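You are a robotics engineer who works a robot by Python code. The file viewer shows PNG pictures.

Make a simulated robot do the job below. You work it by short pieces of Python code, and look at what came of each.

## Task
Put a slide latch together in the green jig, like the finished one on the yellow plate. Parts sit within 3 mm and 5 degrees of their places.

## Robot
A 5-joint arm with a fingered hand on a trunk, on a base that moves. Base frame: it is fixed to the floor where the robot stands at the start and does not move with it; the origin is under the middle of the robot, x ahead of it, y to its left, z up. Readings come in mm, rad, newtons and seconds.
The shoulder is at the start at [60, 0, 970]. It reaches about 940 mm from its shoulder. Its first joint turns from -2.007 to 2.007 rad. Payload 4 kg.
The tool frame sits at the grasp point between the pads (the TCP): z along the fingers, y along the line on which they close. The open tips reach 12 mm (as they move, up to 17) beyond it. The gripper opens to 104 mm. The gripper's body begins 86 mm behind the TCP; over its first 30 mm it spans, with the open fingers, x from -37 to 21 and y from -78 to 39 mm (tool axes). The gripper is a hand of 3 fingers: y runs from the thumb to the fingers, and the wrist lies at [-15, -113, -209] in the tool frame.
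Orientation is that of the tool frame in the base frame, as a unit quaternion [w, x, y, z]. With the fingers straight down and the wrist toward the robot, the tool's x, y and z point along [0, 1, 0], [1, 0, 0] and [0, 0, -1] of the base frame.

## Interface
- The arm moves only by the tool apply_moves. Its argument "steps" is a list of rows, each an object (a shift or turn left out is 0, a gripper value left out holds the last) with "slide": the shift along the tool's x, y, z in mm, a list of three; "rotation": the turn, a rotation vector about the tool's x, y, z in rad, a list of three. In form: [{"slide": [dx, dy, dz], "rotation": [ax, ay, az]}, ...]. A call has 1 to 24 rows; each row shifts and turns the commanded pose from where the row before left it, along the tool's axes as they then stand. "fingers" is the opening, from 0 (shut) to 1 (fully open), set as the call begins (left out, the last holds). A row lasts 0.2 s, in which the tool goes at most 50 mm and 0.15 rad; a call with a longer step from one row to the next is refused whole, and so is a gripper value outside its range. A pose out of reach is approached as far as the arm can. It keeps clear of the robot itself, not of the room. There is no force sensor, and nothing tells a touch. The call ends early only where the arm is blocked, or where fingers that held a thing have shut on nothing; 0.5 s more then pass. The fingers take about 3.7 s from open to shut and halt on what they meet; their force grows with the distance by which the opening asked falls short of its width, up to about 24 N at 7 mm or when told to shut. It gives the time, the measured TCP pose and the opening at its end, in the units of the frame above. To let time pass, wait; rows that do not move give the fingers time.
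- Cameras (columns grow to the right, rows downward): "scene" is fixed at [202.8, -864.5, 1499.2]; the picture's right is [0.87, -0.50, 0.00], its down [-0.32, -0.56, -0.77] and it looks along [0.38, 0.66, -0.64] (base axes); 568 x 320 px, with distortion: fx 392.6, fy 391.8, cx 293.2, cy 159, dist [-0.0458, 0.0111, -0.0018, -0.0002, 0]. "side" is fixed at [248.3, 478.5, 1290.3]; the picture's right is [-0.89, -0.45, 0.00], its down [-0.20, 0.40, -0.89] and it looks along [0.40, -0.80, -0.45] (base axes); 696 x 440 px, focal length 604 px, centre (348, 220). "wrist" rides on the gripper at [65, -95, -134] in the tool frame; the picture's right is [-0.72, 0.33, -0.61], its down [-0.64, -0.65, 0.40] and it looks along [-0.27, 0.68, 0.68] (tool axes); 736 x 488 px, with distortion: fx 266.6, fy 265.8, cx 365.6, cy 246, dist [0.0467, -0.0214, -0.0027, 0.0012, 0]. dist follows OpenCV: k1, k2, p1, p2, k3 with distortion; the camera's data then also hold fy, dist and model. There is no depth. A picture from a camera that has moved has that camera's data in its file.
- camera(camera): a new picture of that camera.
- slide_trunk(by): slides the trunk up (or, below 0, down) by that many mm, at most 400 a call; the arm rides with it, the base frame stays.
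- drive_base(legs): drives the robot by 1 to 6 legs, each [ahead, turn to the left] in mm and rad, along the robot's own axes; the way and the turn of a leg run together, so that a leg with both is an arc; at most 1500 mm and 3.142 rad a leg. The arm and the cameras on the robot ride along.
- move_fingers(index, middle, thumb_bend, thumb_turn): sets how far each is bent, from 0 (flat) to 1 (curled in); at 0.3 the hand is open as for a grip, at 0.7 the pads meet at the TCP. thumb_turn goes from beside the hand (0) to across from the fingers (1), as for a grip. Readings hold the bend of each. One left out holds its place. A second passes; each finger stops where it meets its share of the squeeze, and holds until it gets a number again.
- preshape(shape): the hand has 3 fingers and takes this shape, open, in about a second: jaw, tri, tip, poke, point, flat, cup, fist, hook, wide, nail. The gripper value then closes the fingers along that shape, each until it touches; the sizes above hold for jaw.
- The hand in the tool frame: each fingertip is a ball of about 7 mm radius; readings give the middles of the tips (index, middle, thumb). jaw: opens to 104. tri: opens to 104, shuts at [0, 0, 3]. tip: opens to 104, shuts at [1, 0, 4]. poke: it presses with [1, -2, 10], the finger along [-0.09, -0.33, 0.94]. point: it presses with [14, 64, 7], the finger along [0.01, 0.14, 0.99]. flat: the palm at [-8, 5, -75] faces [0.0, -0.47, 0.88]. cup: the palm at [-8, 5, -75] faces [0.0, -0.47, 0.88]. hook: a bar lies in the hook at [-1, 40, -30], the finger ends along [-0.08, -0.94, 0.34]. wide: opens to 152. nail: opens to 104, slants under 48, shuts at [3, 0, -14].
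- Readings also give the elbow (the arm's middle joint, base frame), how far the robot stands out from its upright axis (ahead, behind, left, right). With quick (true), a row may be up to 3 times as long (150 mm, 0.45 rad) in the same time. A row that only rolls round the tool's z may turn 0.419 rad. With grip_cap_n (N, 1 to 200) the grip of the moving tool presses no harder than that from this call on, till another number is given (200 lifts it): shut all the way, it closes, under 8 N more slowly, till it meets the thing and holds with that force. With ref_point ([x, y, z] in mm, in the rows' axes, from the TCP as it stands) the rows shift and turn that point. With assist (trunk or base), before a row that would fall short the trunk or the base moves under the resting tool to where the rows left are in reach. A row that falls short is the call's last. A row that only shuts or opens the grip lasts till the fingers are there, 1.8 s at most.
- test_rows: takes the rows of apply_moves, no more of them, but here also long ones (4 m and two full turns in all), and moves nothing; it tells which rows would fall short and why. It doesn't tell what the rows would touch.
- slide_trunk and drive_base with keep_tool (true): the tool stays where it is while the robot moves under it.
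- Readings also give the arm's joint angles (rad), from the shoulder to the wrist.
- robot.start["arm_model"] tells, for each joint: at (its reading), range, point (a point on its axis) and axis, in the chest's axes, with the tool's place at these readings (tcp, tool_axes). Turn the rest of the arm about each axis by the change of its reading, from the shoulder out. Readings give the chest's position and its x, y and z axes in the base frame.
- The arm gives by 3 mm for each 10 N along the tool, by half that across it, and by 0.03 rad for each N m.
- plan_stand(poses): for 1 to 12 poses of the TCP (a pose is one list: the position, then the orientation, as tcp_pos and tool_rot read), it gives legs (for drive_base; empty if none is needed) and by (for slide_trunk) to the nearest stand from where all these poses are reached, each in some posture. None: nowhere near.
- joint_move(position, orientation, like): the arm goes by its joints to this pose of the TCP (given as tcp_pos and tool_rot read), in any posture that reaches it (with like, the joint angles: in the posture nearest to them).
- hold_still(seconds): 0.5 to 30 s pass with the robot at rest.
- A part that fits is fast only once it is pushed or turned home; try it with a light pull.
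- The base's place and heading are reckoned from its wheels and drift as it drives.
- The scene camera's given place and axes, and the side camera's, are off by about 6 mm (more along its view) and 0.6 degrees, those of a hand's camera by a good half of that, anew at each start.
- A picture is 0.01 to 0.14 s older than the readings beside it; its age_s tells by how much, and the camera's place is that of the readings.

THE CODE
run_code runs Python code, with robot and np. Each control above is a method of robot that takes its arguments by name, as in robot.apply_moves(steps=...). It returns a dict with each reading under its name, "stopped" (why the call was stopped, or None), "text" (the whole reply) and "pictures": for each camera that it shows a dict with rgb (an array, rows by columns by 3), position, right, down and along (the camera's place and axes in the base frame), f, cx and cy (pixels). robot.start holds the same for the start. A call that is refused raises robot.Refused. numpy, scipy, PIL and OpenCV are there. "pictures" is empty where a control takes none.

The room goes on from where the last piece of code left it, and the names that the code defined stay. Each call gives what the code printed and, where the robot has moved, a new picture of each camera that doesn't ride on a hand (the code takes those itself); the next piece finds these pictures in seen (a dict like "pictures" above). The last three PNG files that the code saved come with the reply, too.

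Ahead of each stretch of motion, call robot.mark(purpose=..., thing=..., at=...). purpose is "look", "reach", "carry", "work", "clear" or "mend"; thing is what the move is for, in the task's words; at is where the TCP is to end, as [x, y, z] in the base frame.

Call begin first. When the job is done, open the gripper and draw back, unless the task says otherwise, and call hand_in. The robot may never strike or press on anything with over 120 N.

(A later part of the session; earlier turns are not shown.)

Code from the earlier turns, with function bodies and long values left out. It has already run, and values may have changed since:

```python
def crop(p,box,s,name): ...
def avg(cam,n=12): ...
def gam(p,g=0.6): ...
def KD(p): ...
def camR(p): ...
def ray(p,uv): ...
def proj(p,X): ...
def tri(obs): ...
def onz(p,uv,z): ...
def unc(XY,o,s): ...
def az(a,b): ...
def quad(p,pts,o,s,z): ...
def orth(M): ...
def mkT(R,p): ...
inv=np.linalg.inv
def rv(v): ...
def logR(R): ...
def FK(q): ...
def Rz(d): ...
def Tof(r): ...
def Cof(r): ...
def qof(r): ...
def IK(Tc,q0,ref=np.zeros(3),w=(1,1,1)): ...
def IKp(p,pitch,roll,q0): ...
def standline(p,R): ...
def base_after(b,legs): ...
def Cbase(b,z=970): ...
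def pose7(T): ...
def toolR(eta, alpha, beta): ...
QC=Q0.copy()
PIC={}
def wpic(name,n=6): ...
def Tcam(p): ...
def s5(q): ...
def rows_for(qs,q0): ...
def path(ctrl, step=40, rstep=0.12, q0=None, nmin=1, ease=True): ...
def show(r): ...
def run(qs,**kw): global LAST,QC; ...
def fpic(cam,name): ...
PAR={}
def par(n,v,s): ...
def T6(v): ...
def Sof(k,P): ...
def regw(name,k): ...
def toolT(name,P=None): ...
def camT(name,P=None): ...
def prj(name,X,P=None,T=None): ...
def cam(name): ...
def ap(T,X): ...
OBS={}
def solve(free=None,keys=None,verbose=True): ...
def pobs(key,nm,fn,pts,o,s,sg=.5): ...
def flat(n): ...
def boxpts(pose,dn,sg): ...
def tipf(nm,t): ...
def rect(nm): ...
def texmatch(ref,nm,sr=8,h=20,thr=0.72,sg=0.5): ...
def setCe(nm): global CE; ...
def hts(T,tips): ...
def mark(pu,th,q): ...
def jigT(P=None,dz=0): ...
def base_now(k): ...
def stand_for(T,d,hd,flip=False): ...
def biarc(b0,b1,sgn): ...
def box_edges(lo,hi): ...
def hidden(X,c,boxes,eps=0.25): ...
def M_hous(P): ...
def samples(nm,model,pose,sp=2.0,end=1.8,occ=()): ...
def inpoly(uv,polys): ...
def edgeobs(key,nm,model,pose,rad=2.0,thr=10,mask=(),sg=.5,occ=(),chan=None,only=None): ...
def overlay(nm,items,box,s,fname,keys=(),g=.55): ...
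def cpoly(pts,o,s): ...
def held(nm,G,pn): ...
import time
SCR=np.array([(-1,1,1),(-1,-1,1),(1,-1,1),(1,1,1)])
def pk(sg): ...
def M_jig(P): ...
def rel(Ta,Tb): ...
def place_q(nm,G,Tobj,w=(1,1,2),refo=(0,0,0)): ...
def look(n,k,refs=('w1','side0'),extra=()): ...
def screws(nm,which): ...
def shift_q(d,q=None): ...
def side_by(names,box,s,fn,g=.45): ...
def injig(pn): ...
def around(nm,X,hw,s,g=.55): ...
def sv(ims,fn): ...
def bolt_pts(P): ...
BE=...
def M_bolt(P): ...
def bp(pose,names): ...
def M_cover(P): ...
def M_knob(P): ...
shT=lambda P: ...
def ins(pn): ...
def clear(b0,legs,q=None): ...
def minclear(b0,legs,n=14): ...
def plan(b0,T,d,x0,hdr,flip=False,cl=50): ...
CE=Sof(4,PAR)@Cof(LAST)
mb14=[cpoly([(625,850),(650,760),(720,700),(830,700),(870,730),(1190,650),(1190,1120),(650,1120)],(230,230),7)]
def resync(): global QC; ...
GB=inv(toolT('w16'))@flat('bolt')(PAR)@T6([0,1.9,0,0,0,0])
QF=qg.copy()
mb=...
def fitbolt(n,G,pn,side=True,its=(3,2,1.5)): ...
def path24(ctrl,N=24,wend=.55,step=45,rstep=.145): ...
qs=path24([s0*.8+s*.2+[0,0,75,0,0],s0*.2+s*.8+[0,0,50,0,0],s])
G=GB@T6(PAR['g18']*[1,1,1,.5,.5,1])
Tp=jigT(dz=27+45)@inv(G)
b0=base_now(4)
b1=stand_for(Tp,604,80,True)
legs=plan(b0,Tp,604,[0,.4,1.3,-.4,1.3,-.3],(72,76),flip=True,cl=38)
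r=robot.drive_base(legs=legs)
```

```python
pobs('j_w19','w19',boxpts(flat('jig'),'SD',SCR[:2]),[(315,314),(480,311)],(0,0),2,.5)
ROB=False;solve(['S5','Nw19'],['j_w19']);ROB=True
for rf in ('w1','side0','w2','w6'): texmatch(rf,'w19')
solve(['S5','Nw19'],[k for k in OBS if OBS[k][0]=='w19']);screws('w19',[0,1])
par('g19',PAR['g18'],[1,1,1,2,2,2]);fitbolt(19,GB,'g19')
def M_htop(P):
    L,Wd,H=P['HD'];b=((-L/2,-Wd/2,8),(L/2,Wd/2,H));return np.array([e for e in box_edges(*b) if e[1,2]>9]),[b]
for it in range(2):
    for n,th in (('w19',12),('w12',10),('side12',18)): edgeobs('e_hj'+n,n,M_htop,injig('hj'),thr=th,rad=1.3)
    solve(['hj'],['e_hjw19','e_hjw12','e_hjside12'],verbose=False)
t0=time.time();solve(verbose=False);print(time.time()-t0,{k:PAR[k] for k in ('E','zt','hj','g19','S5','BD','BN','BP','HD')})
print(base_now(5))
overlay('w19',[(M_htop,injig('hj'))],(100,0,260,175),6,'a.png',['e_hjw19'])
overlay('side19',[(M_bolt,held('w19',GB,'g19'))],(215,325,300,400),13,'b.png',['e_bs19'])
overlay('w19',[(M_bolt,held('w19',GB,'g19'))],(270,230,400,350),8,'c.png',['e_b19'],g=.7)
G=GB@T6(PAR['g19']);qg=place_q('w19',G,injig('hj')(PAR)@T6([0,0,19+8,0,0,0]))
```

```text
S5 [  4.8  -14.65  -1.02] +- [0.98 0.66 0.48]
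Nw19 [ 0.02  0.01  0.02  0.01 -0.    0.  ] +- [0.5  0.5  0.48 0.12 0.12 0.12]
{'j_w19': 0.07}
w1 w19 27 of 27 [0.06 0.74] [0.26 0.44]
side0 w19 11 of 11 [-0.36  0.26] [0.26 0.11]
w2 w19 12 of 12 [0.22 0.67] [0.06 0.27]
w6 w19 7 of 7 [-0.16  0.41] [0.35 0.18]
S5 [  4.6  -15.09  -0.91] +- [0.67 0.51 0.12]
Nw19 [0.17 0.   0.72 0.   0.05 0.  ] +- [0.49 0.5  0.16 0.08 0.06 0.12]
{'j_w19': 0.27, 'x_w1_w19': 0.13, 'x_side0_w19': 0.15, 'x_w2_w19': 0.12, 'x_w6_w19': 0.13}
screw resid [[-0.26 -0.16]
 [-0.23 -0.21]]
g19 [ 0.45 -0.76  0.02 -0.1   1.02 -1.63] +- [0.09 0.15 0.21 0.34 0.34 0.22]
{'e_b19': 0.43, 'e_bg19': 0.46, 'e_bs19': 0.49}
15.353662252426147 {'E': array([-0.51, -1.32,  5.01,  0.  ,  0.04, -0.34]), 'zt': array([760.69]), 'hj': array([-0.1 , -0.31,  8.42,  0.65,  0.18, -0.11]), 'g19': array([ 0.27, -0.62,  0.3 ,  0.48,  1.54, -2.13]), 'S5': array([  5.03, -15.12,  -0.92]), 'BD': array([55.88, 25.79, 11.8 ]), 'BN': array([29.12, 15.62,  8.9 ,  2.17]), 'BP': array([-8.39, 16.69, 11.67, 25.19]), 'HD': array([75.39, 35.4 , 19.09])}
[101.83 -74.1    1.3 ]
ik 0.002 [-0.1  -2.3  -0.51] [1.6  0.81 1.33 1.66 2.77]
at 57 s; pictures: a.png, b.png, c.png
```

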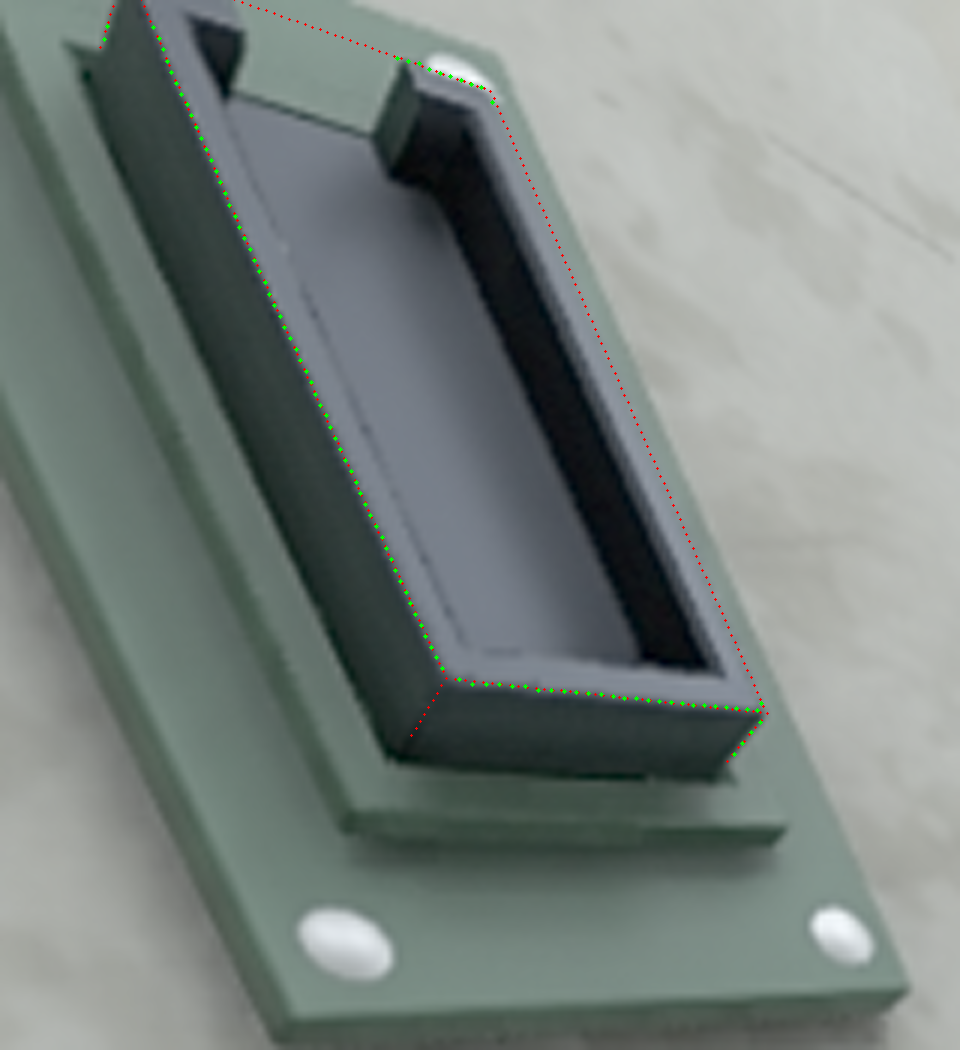

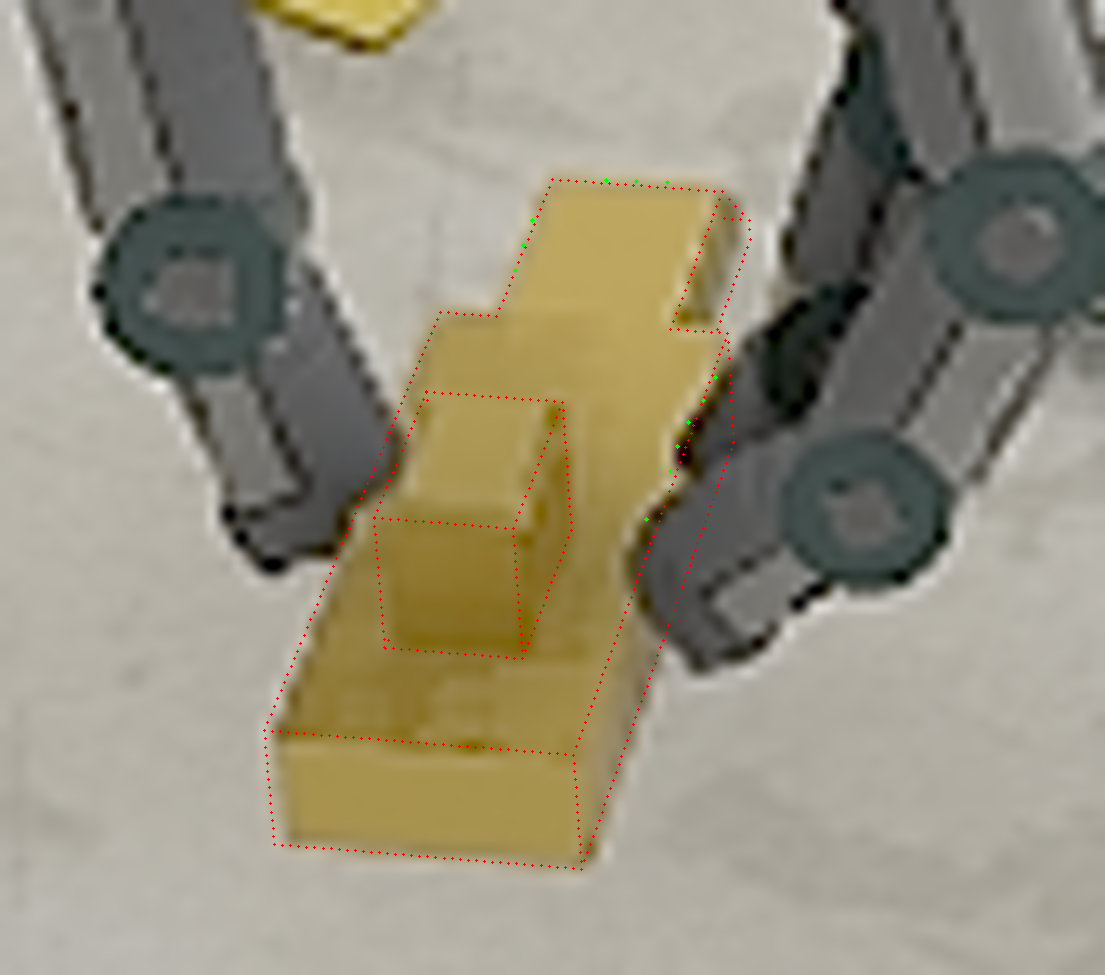

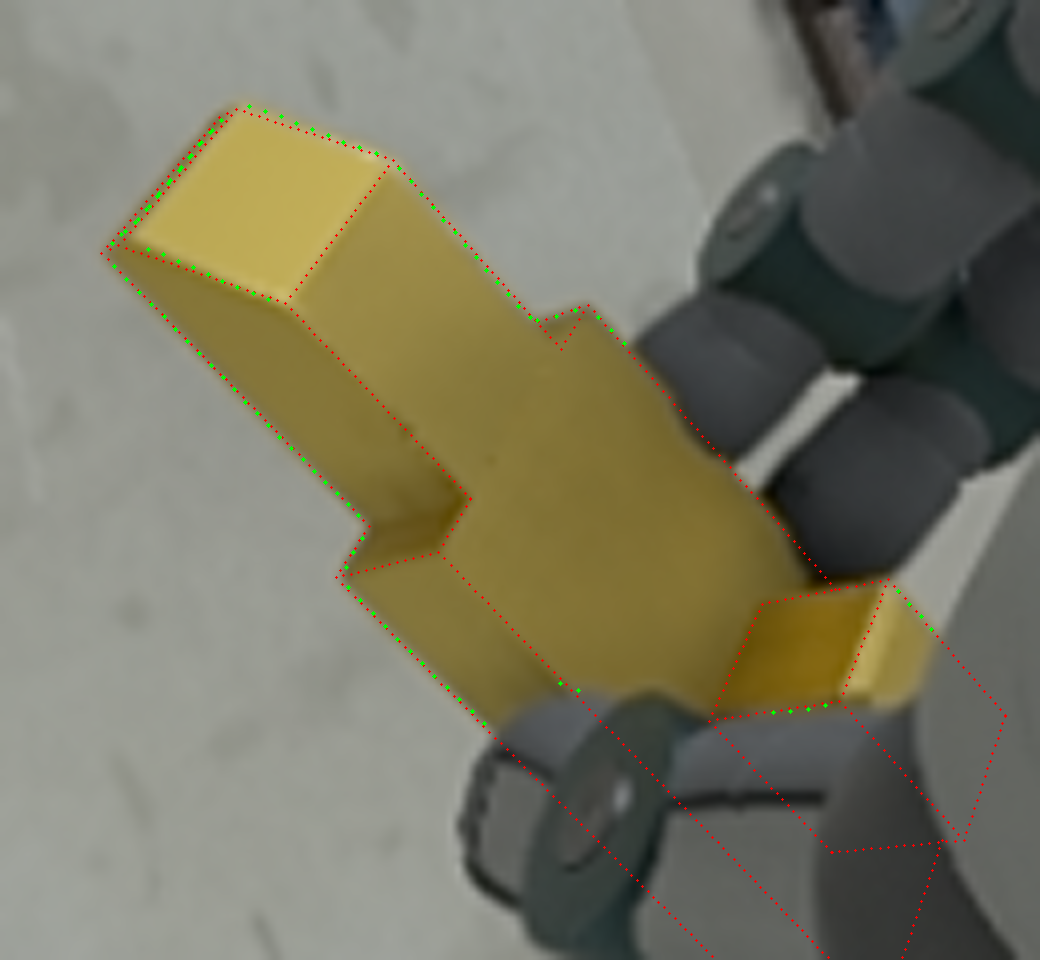

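```python
ms19=[cpoly([(330,400),(420,400),(410,480),(340,570),(300,570)],(215,325),13),cpoly([(700,345),(790,345),(760,680),(630,680),(600,540)],(215,325),13)]
def fitbolt(n,G,pn,smask=(),its=(1.5,1.3),side=True):
    nm='w%d'%n;ks=['e_b%d'%n,'e_bg%d'%n]+(['e_bs%d'%n] if side else [])
    for rad in its:
        edgeobs(ks[0],nm,M_bolt,held(nm,G,pn),mask=mb,thr=18,chan=(0,0,1),rad=rad,only=[i for i,e in enumerate(BE) if e!=('ntl','ntr')]);edgeobs(ks[1],nm,M_bolt,held(nm,G,pn),mask=mb,thr=7,rad=min(rad,1.3))
        if side: edgeobs(ks[2],'side%d'%n,M_bolt,held(nm,G,pn),thr=16,rad=min(rad,1.5),sg=.4,mask=smask)
        solve([pn],ks,verbose=rad==its[-1])
for k in ('e_bs17','e_bs18','e_b17','e_b18','e_bg17','e_bg18','e_b5'): OBS.pop(k,None)
par('g19',[.2,-1,0,0,.5,-.7],[1.5,1.5,1.5,2,2,2])
NOT=[i for i,e in enumerate(BE) if e!=('ntl','ntr')]
mb15=[cpoly([(420,830),(460,740),(560,695),(660,725),(830,680),(900,540),(1120,240),(1120,1050),(480,1050)],(260,230),7)]
for it in range(2):
    fitbolt(19,GB,'g19',ms19)
    edgeobs('e_b14','w14',M_bolt,flat('bolt'),mask=mb14,thr=14,chan=(0,0,1),rad=1.5,only=NOT);edgeobs('e_b14g','w14',M_bolt,flat('bolt'),mask=mb14,thr=8,rad=1.3)
    edgeobs('e_b15','w15',M_bolt,flat('bolt'),mask=mb15,thr=12,chan=(0,0,1),rad=1.5,only=NOT);edgeobs('e_bs','side0',M_bolt,flat('bolt'),thr=20,rad=1.2)
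    solve(['bolt','BD','BN','BP','g19'],['e_b14','e_b14g','e_b15','e_bs','b_w5','b_s','e_b19','e_bg19','e_bs19'],verbose=it==1)
overlay('side19',[(M_bolt,held('w19',GB,'g19'))],(215,325,300,400),13,'b.png',['e_bs19'])
overlay('w19',[(M_bolt,held('w19',GB,'g19'))],(270,230,400,350),8,'c.png',['e_b19','e_bg19'],g=.7)
HJ=jigT()@T6([-.1,-.3,8.3,0,0,-.1])
G=GB@T6(PAR['g19']);qg=place_q('w19',G,HJ@T6([0,0,19+8,0,0,0]))
Hi=inv(HJ);c19=cam('w19')
for nm_,q,z in [('ch rear R',(727,677),17.5),('ch front R',(466,128),17.5),('floor front R',(436,190),7),('notch R in',(386,178),7),('notch R out',(372,135),7),('notch L out',(232,92),7),('notchRtop',(404,62),19),('notchLtop',(246,32),19)]:
    print(nm_,ap(Hi,onz(c19,unc(q,(100,0),6),HJ[2,3]+z)))
```

```text
g19 [ 0.56 -0.8   0.03  1.1   0.75 -1.39] +- [0.06 0.07 0.06 0.27 0.13 0.1 ]
{'e_b19': 0.33, 'e_bg19': 0.31, 'e_bs19': 0.24}
g19 [ 0.56 -0.9  -0.03  0.47  0.91 -1.33] +- [0.06 0.07 0.06 0.26 0.13 0.1 ]
{'e_b19': 0.38, 'e_bg19': 0.3, 'e_bs19': 0.37}
bolt [ 852.41 -322.44  139.53] +- [0.09 0.06 0.07]
BD [56.09 25.81 12.02] +- [0.17 0.09 0.07]
BN [29.09 15.34  9.08  3.63] +- [0.07 0.07 0.09 0.18]
BP [-8.5  16.97 11.61 25.36] +- [0.13 0.18 0.11 0.11]
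g19 [ 0.56 -0.91  0.    0.45  0.94 -1.28] +- [0.1  0.08 0.1  0.29 0.15 0.1 ]
{'e_b14': 0.28, 'e_b14g': 0.47, 'e_b15': 0.34, 'e_bs': 0.36, 'b_w5': 0.5, 'b_s': 0.31, 'e_b19': 0.35, 'e_bg19': 0.28, 'e_bs19': 0.36}
ik 0.001 [-0.05 -1.42 -0.32] [1.6  0.82 1.31 1.68 2.79]
ch rear R [[-32.45 -16.01  17.5 ]]
ch front R [[ 32.86 -13.75  17.5 ]]
floor front R [[ 33.41 -13.89   7.  ]]
notch R in [[32.96 -8.33  7.  ]]
notch R out [[38.31 -8.92  7.  ]]
notch L out [[38.23  5.14  7.  ]]
notchRtop [[37.41 -8.54 19.  ]]
notchLtop [[34.32  7.95 19.  ]]
at 57 s; pictures: b.png, c.png
```

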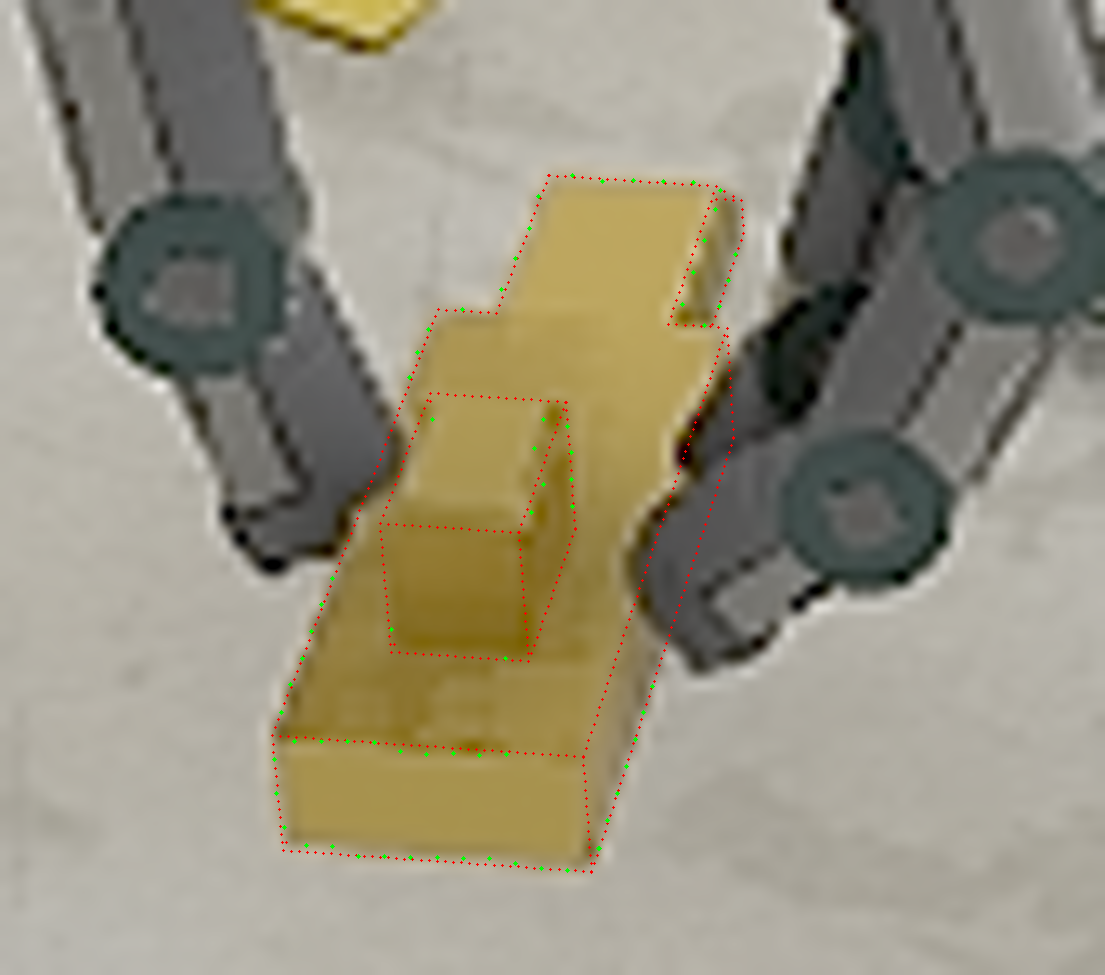

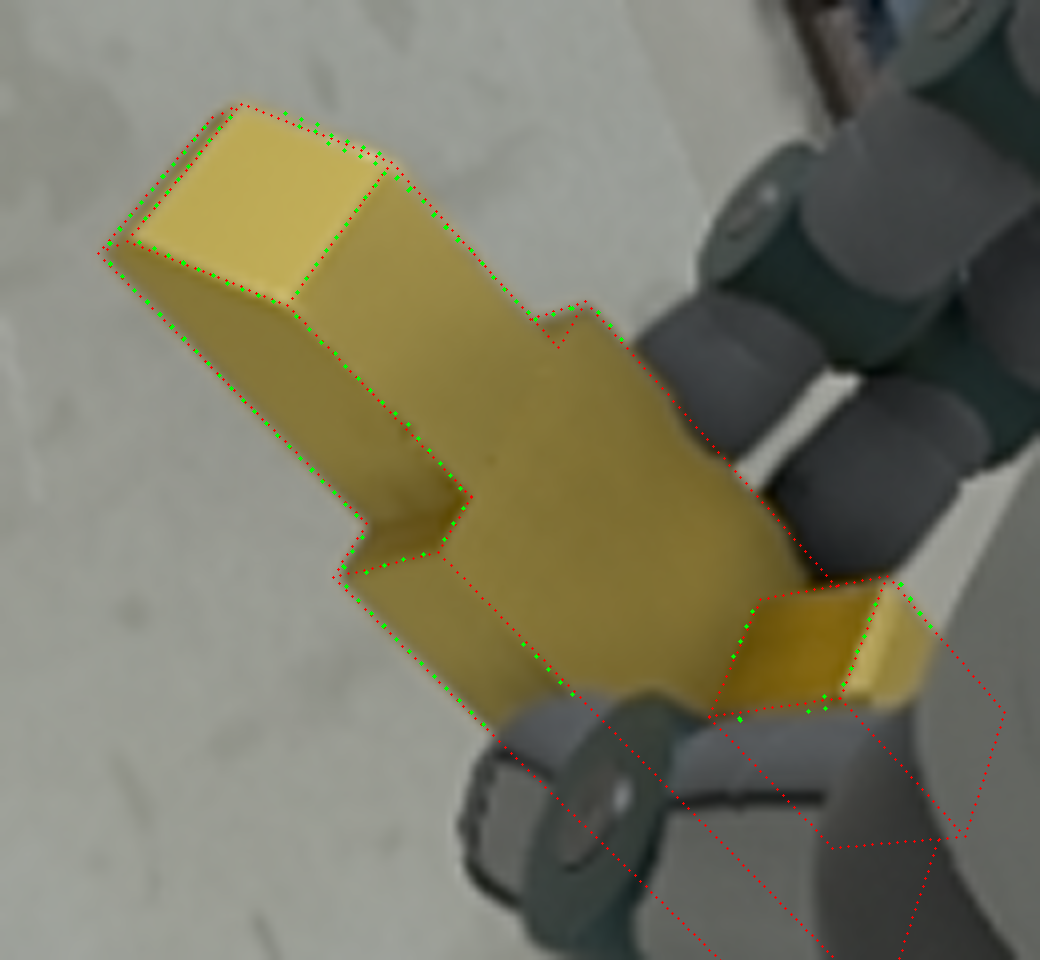

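```python
qg=place_q('w19',G,HJ@T6([0.3,0,19.1+5,0,0,0]),w=(1,1,6))
s=s5(qg);s0=s5(QC)
qs=path([np.r_[s[:2],s0[2],s[3:]],s+[0,0,35,0,0],s],step=32);print(np.array([ap(Hi,(CE@FK(q)@G)[:3,3])[0] for q in qs]))
mark('carry','latch bolt',qg);r=run(qs)
look(20,5,('w1','side0','w12'))
overlay('w20',[(M_bolt,held('w20',GB,'g19')),(M_htop,injig('hj'))],(220,200,410,400),6,'a.png',g=.6)
overlay('side20',[(M_bolt,held('w20',GB,'g19')),(M_htop,injig('hj'))],(295,265,385,355),12,'b.png')
print(rel(HJ,held('w20',GB,'g19')(PAR)))
```

```text
ik 0.001 [-0.07 -1.7  -0.04] [1.6  0.83 1.31 1.68 2.78]
[[-186.06   -8.19   64.4 ]
 [-162.22   -7.11   64.37]
 [-132.39   -5.77   64.18]
 [-102.54   -4.42   63.7 ]
 [ -72.66   -3.09   62.69]
 [ -42.84   -1.77   60.44]
 [ -13.69   -0.51   54.05]
 [  -0.12    0.02   36.02]
 [   0.3     0.     24.1 ]]
stopped None t 58.9 tcp [566.0, -143.7, 805.6] meas-cmd [-3.47 -1.4   0.35] [-0.03  0.13  0.03] dq mrad [ 1.5  -5.44 10.41 -3.62 -0.66] 
 gap 20.8 [0.63, 0.63, 0.59, 1.0] [[7.1, 15.1, 4.0], [-11.3, 15.3, 3.5], [1.0, -21.4, 2.6]]
w1 w20 21 of 21 [ 0.48 -0.9 ] [0.23 1.09]
side0 w20 19 of 19 [1.14 1.48] [0.26 0.63]
w12 w20 19 of 19 [1.13 1.69] [0.19 0.36]
Nw20 [ 1.62  0.32 -1.2   0.03 -0.07  0.15] +- [0.08 0.09 0.11 0.08 0.03 0.03]
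{'x_w1_w20': 0.14, 'x_side0_w20': 0.17, 'x_w12_w20': 0.11}
[ 1.33 -2.21 23.49  0.4   1.77 -0.21]
at 59 s; pictures: scene, side, a.png, b.png
```

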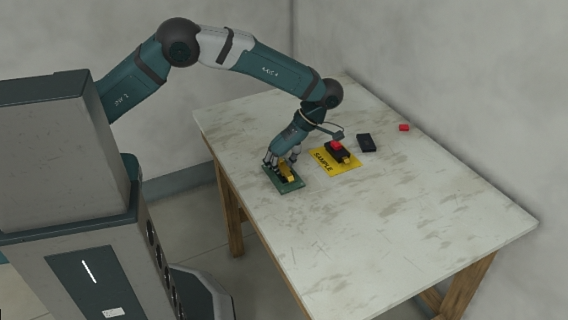

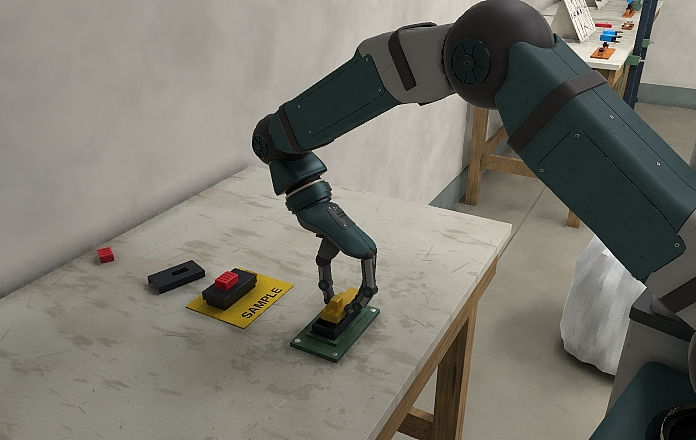

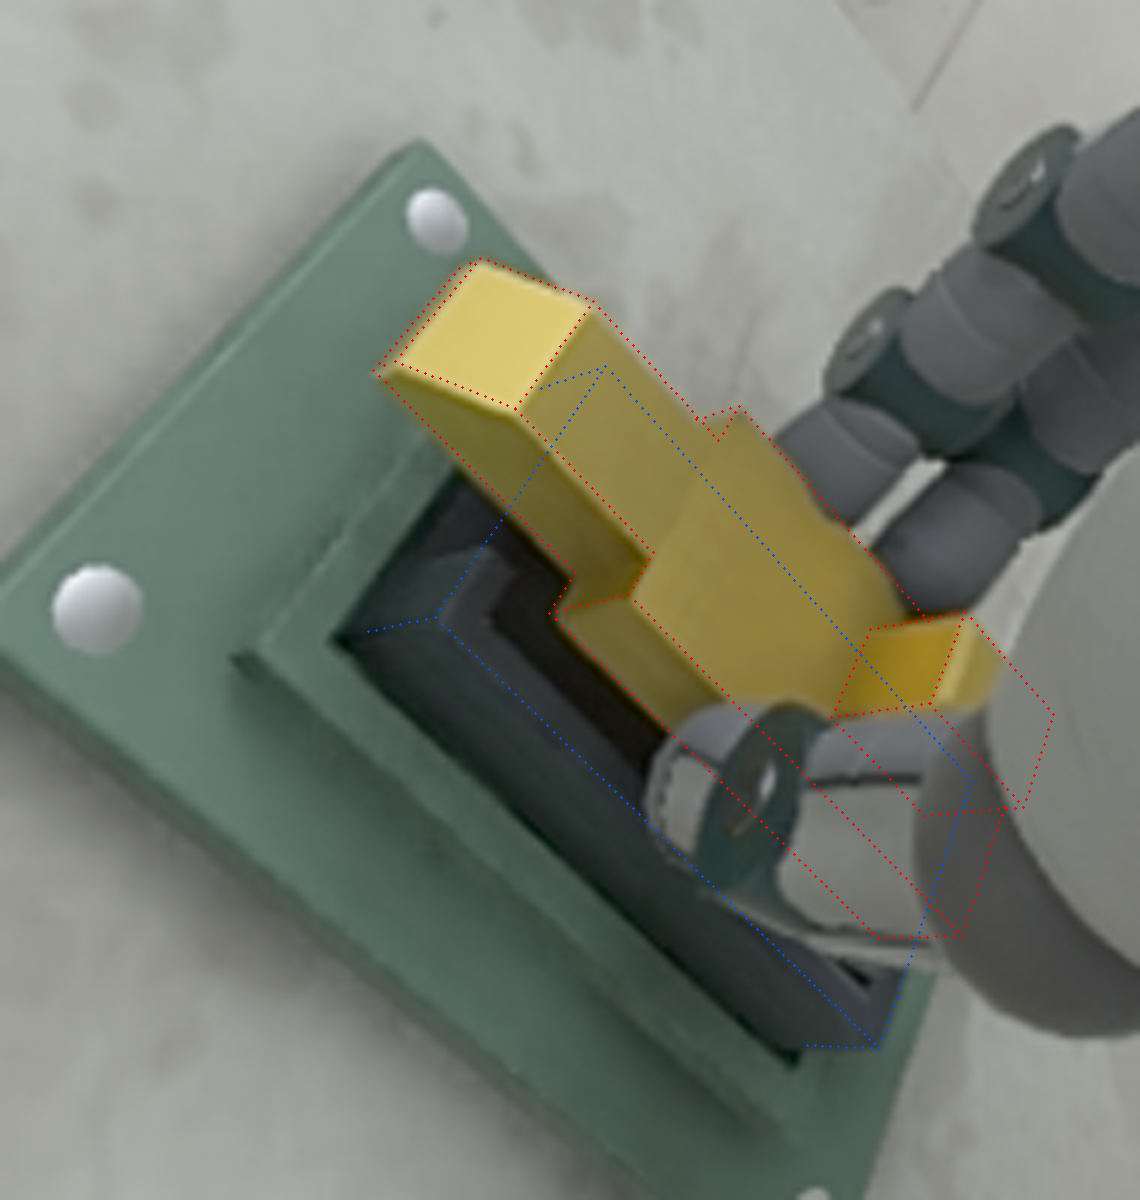

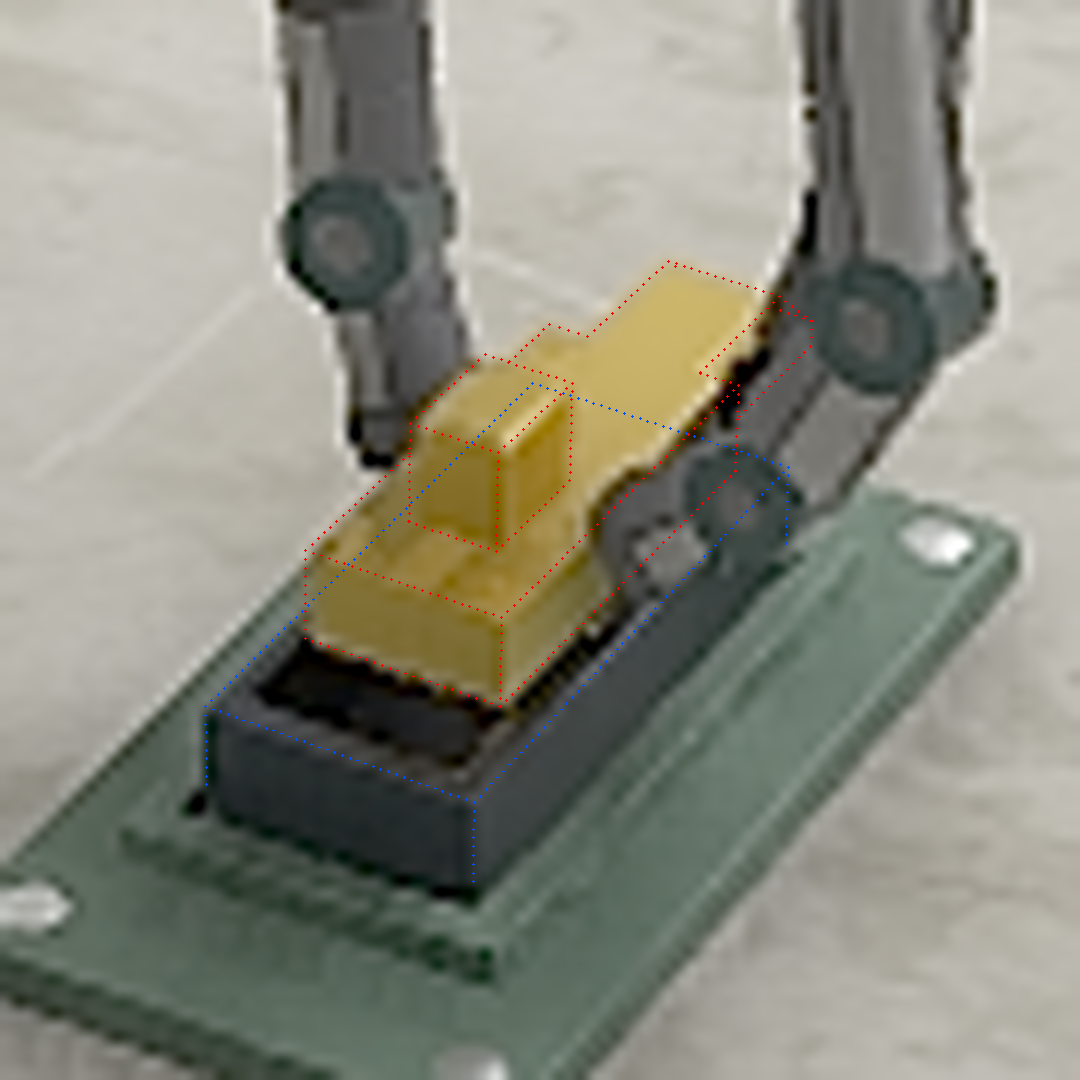

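```python
def bolt_state(n,prev,dv=0):
    nm='w%d'%n;screws(nm,[2,3]);pn='g%d'%n;par(pn,PAR[prev],[.5,.5,.5,.5,.5,.5])
    solve(['N'+nm],[k for k in OBS if OBS[k][0]==nm],verbose=False)
    ms=[cpoly([(340,340),(520,300),(480,360),(400,480),(340,480)],(295,265+dv),12),cpoly([(770,270),(900,270),(900,600),(620,640),(570,520),(690,400)],(295,265+dv),12)]
    fitbolt(n,GB,pn,ms)
    T=held(nm,GB,pn)(PAR);print(rel(HJ,T),'notch pt',ap(Hi@T,[35,0,0]),'rear pt',ap(Hi@T,[-28,0,0]));return T
Tb_=bolt_state(20,'g19');setCe('w20')
e=ap(Hi@Tb_,[15,0,0])[0];d=np.array([15.4-e[0],-e[1],21.0-ap(Hi@Tb_,[0,0,0])[0,2]]);print(d)
qg=shift_q(HJ[:3,:3]@d);mark('carry','latch bolt',qg)
r=run([shift_q(HJ[:3,:3]@(d*[.8,.8,.4])),qg])
look(21,5,('w20','side0','w12'));Tb_=bolt_state(21,'g20',1.5)
overlay('w21',[(M_bolt,held('w21',GB,'g21')),(M_htop,injig('hj'))],(260,230,400,390),7,'a.png',g=.45)
overlay('side21',[(M_bolt,held('w21',GB,'g21')),(M_htop,injig('hj'))],(300,275,375,350),14,'b.png',g=.45)
```

```text
screw resid [[ 0.03  0.05]
 [-0.    0.2 ]]
g20 [ 0.42 -1.   -0.08 -0.03  0.81 -0.42] +- [0.09 0.09 0.08 0.22 0.17 0.12]
{'e_b20': 0.29, 'e_bg20': 0.28, 'e_bs20': 0.35}
[ 1.22 -2.33 23.4  -0.07  1.64  0.65] notch pt [[36.2  -1.93 22.4 ]] rear pt [[-26.77  -2.65  24.2 ]]
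[-0.81  2.15 -2.4 ]
stopped None t 59.7 tcp [569.9, -142.8, 803.0] meas-cmd [-1.73 -1.27  0.19] [-0.11  0.21 -0.13] dq mrad [-1.71 -1.5   4.8   0.05  4.34] 
 gap 20.8 [0.63, 0.63, 0.59, 1.0] [[7.1, 15.1, 4.0], [-11.3, 15.3, 3.5], [1.0, -21.4, 2.6]]
w20 w21 45 of 45 [ 1.56 -0.69] [0.25 1.33]
side0 w21 20 of 20 [1.7  0.31] [0.16 0.63]
w12 w21 20 of 20 [1.67 0.51] [0.15 0.37]
Nw21 [ 0.4   0.99 -0.97  0.06 -0.04  0.06] +- [0.06 0.07 0.09 0.07 0.02 0.02]
{'x_w20_w21': 0.07, 'x_side0_w21': 0.18, 'x_w12_w21': 0.11}
screw resid [[-0.02 -0.05]
 [ 0.    0.22]]
g21 [ 0.49 -1.11 -0.1  -0.36  0.61 -0.3 ] +- [0.08 0.09 0.08 0.23 0.17 0.12]
{'e_b21': 0.25, 'e_bg21': 0.34, 'e_bs21': 0.4}
[-0.19  0.77 21.64 -0.37  1.24  0.89] notch pt [[34.79  1.31 20.88]] rear pt [[-28.18   0.33  22.24]]
at 60 s; pictures: scene, side, a.png, b.png
```

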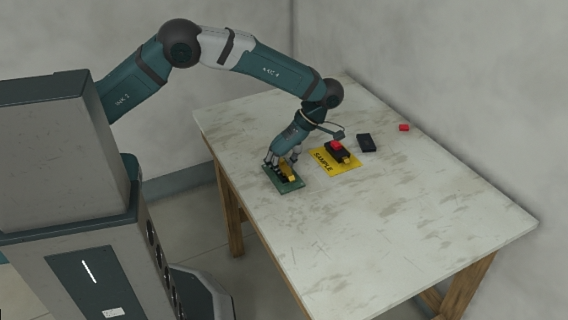

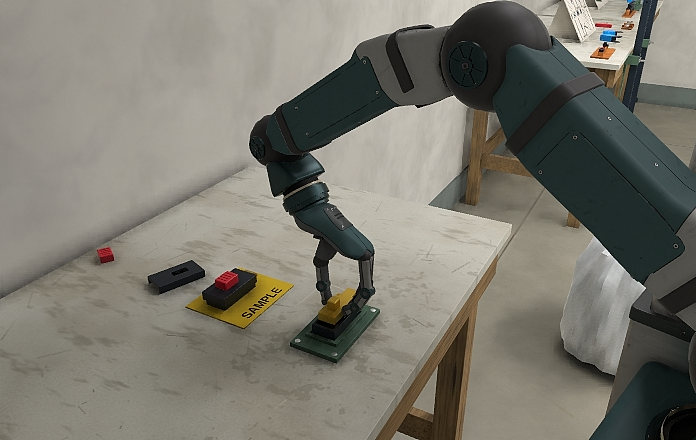

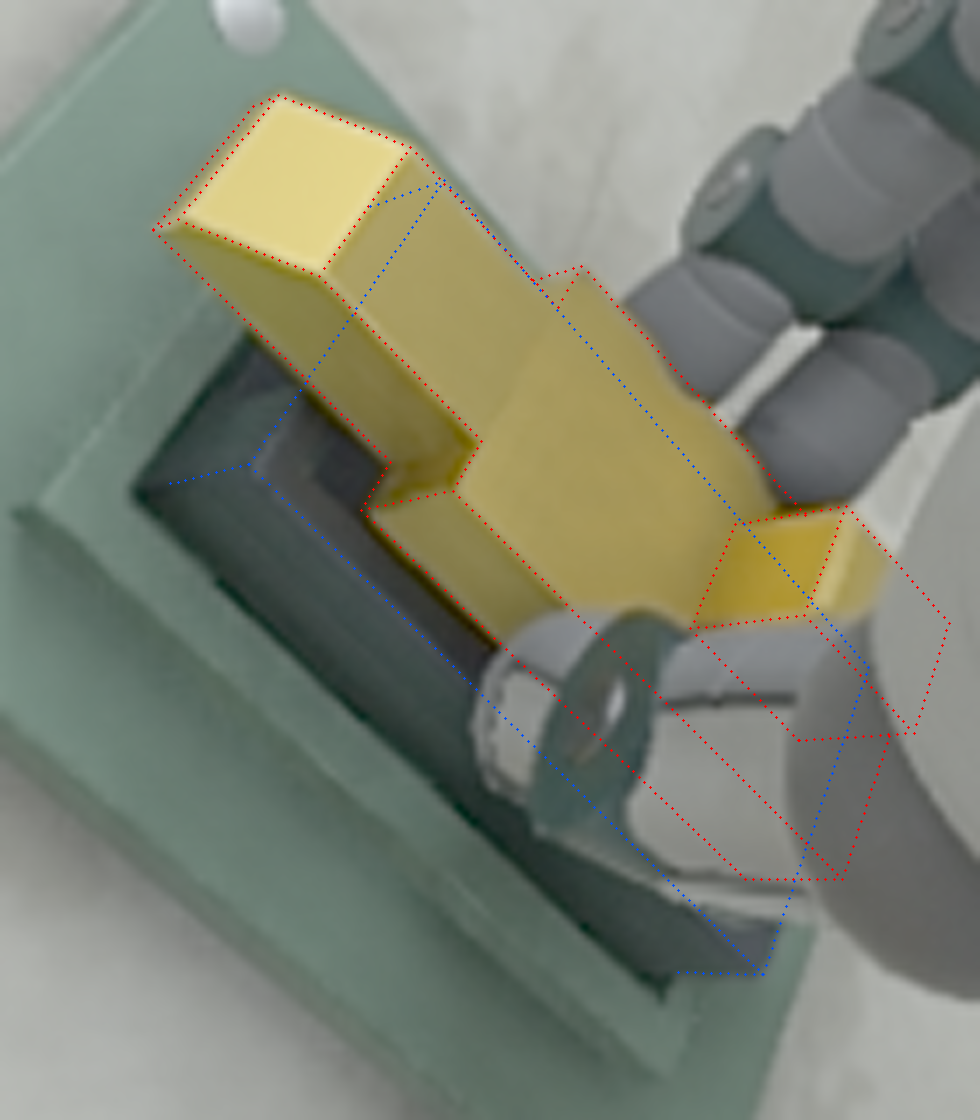

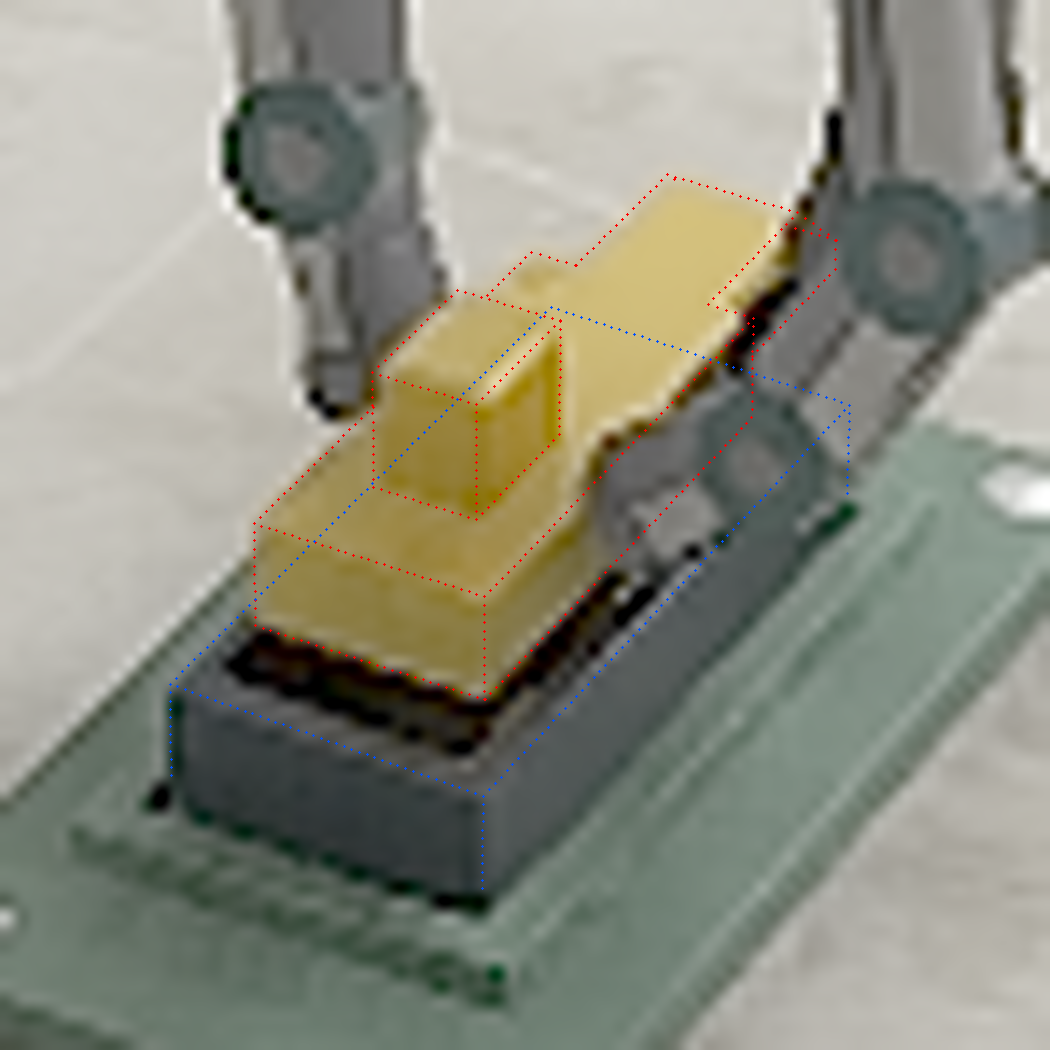

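```python
G=GB@T6(PAR['g21'])
qg=place_q('w21',G,HJ@T6([0.2,-0.05,19.2,-.1,1.7,0.2]),w=(1,1,4))
mark('carry','latch bolt',qg);sa=s5(qg);sa[2]=s5(QC)[2]-.6
r=run([IKp(sa[:3],sa[3],sa[4],QC)[0],qg])
look(22,5,('w21','w20','w12'));Tb_=bolt_state(22,'g21',3)
overlay('w22',[(M_bolt,held('w22',GB,'g22')),(M_htop,injig('hj'))],(260,230,400,390),7,'a.png',g=.45)
overlay('side22',[(M_bolt,held('w22',GB,'g22')),(M_htop,injig('hj'))],(300,275,375,350),14,'b.png',g=.45)
```

```text
ik 0.001 [0.02 1.03 0.06] [1.59 0.83 1.31 1.67 2.8 ]
stopped None t 60.5 tcp [568.4, -142.7, 799.8] meas-cmd [-2.36 -0.96 -0.67] [-0.31 -0.13 -0.1 ] dq mrad [ 0.5  -4.78  9.87 -8.23  2.94] 
 gap 20.8 [0.63, 0.63, 0.59, 1.0] [[7.1, 15.1, 4.0], [-11.3, 15.3, 3.5], [1.0, -21.4, 2.6]]
w21 w22 45 of 47 [ 1.19 -1.05] [0.4 1.6]
w20 w22 44 of 44 [ 1.15 -1.14] [0.37 1.69]
w12 w22 19 of 19 [1.31 0.39] [0.23 0.43]
Nw22 [ 0.31  0.39 -1.11  0.01 -0.06  0.09] +- [0.05 0.06 0.08 0.06 0.02 0.02]
{'x_w21_w22': 0.09, 'x_w20_w22': 0.09, 'x_w12_w22': 0.1}
screw resid [[0.02 0.03]
 [0.03 0.25]]
g22 [ 0.48 -1.16 -0.15 -0.59  0.53 -0.32] +- [0.09 0.1  0.08 0.23 0.18 0.13]
{'e_b22': 0.27, 'e_bg22': 0.34, 'e_bs22': 0.36}
[ 0.21  0.08 18.44 -0.32  0.57  0.26] notch pt [[35.21  0.23 18.09]] rear pt [[-27.79  -0.05  18.72]]
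at 61 s; pictures: scene, side, a.png, b.png
```

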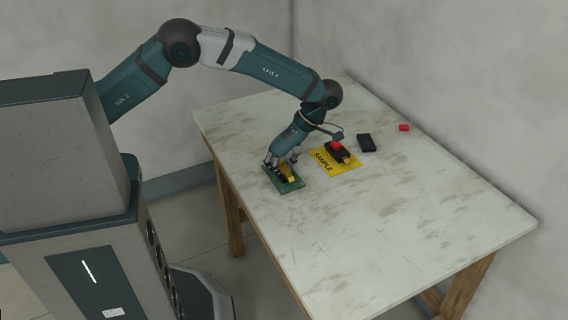

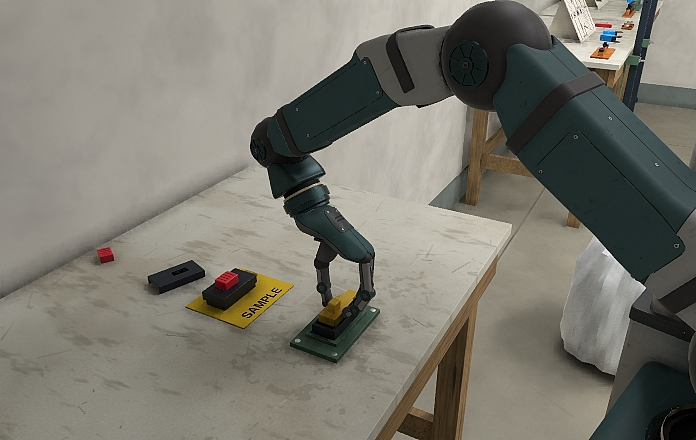

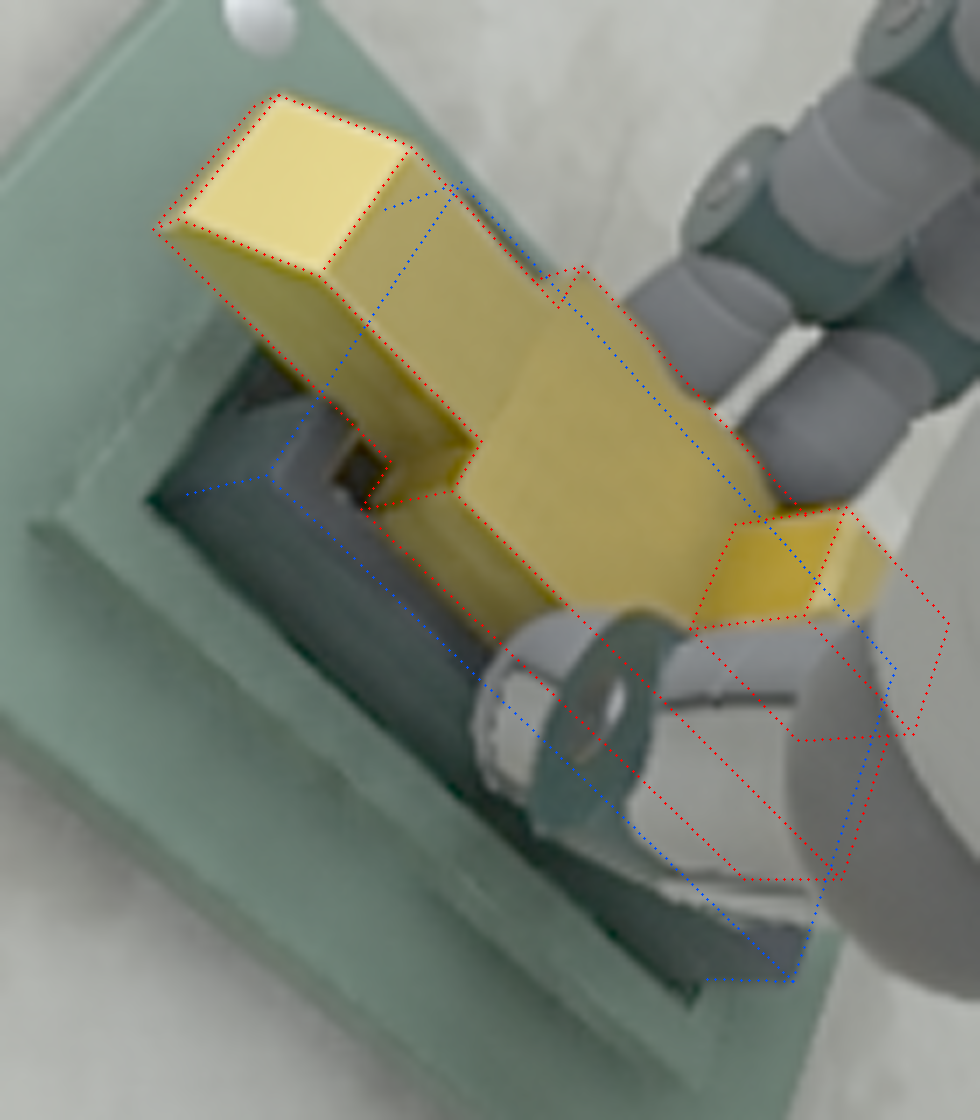

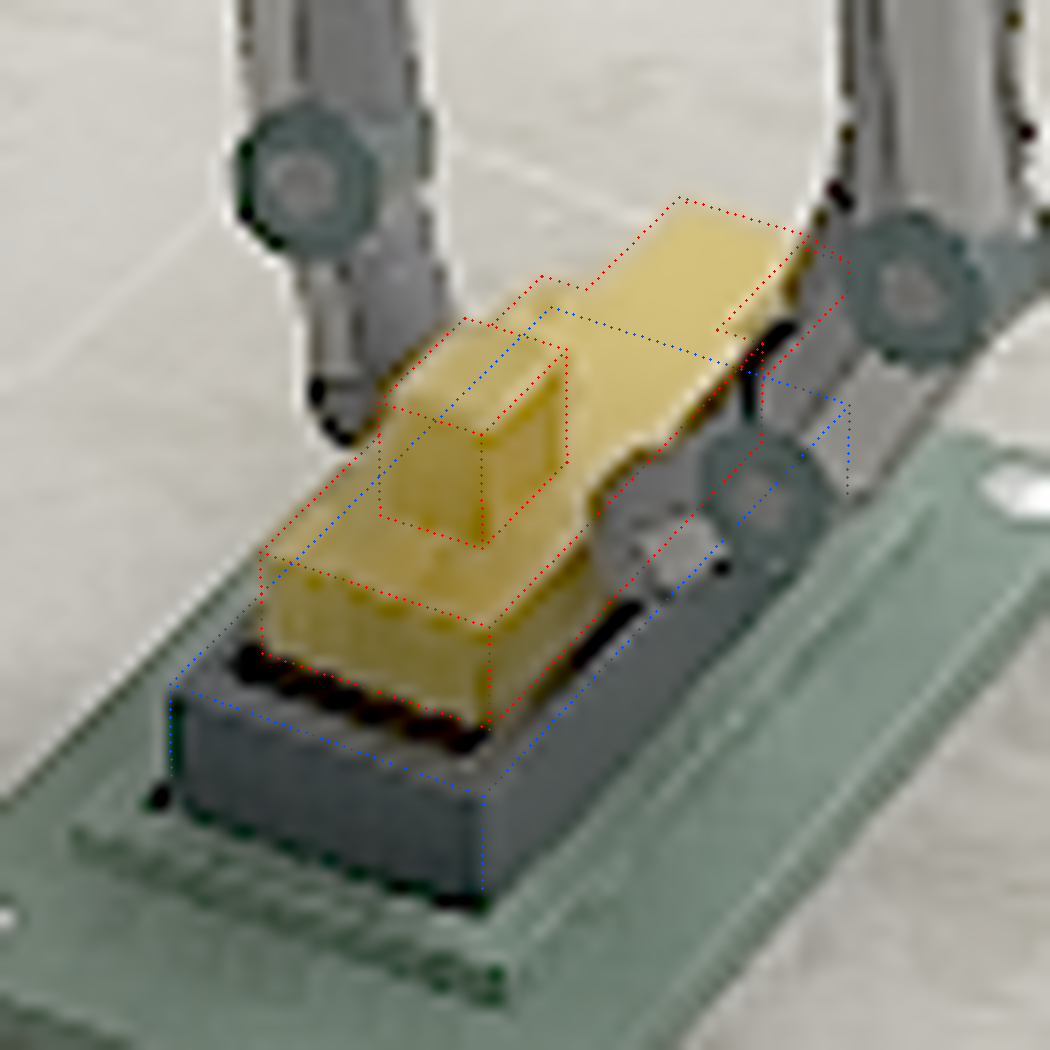

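```python
mark('clear','latch bolt',QC)
r=run([QC]*3,fingers=0.38)
look(23,5,('w21','w22','w12'));screws('w23',[2,3]);solve(['Nw23'],[k for k in OBS if OBS[k][0]=='w23'],verbose=False)
def inh(pn): return lambda P: HJ@T6(P[pn])
par('bj',[.2,0,7,0,0,0],[3,1,2,1,1,1])
overlay('w23',[(M_bolt,inh('bj')),(M_htop,injig('hj'))],(260,230,400,390),7,'a.png',g=.45)
overlay('side23',[(M_bolt,inh('bj')),(M_htop,injig('hj'))],(300,275,375,350),14,'b.png',g=.45)
```

```text
stopped None t 62.1 tcp [568.2, -142.6, 800.3] meas-cmd [-2.47 -0.85 -0.22] [-0.31 -0.12 -0.1 ] dq mrad [ 0.5  -6.78  9.87 -6.23  2.94] 
 gap 39.0 [0.54, 0.54, 0.55, 1.0] [[5.9, 27.1, 3.6], [-11.3, 26.9, 4.2], [0.1, -28.8, 3.4]]
w21 w23 45 of 45 [ 1.23 -1.06] [0.4  1.71]
w22 w23 45 of 45 [ 1.21 -1.04] [0.35 1.7 ]
w12 w23 18 of 18 [1.3  0.57] [0.2  0.24]
Nw23 [ 0.44  0.42 -1.06 -0.02 -0.07  0.09] +- [0.05 0.06 0.08 0.06 0.02 0.02]
{'x_w21_w23': 0.11, 'x_w22_w23': 0.08, 'x_w12_w23': 0.09}
screw resid [[-0.04 -0.02]
 [ 0.05  0.23]]
at 62 s; pictures: scene, side, a.png, b.png
```

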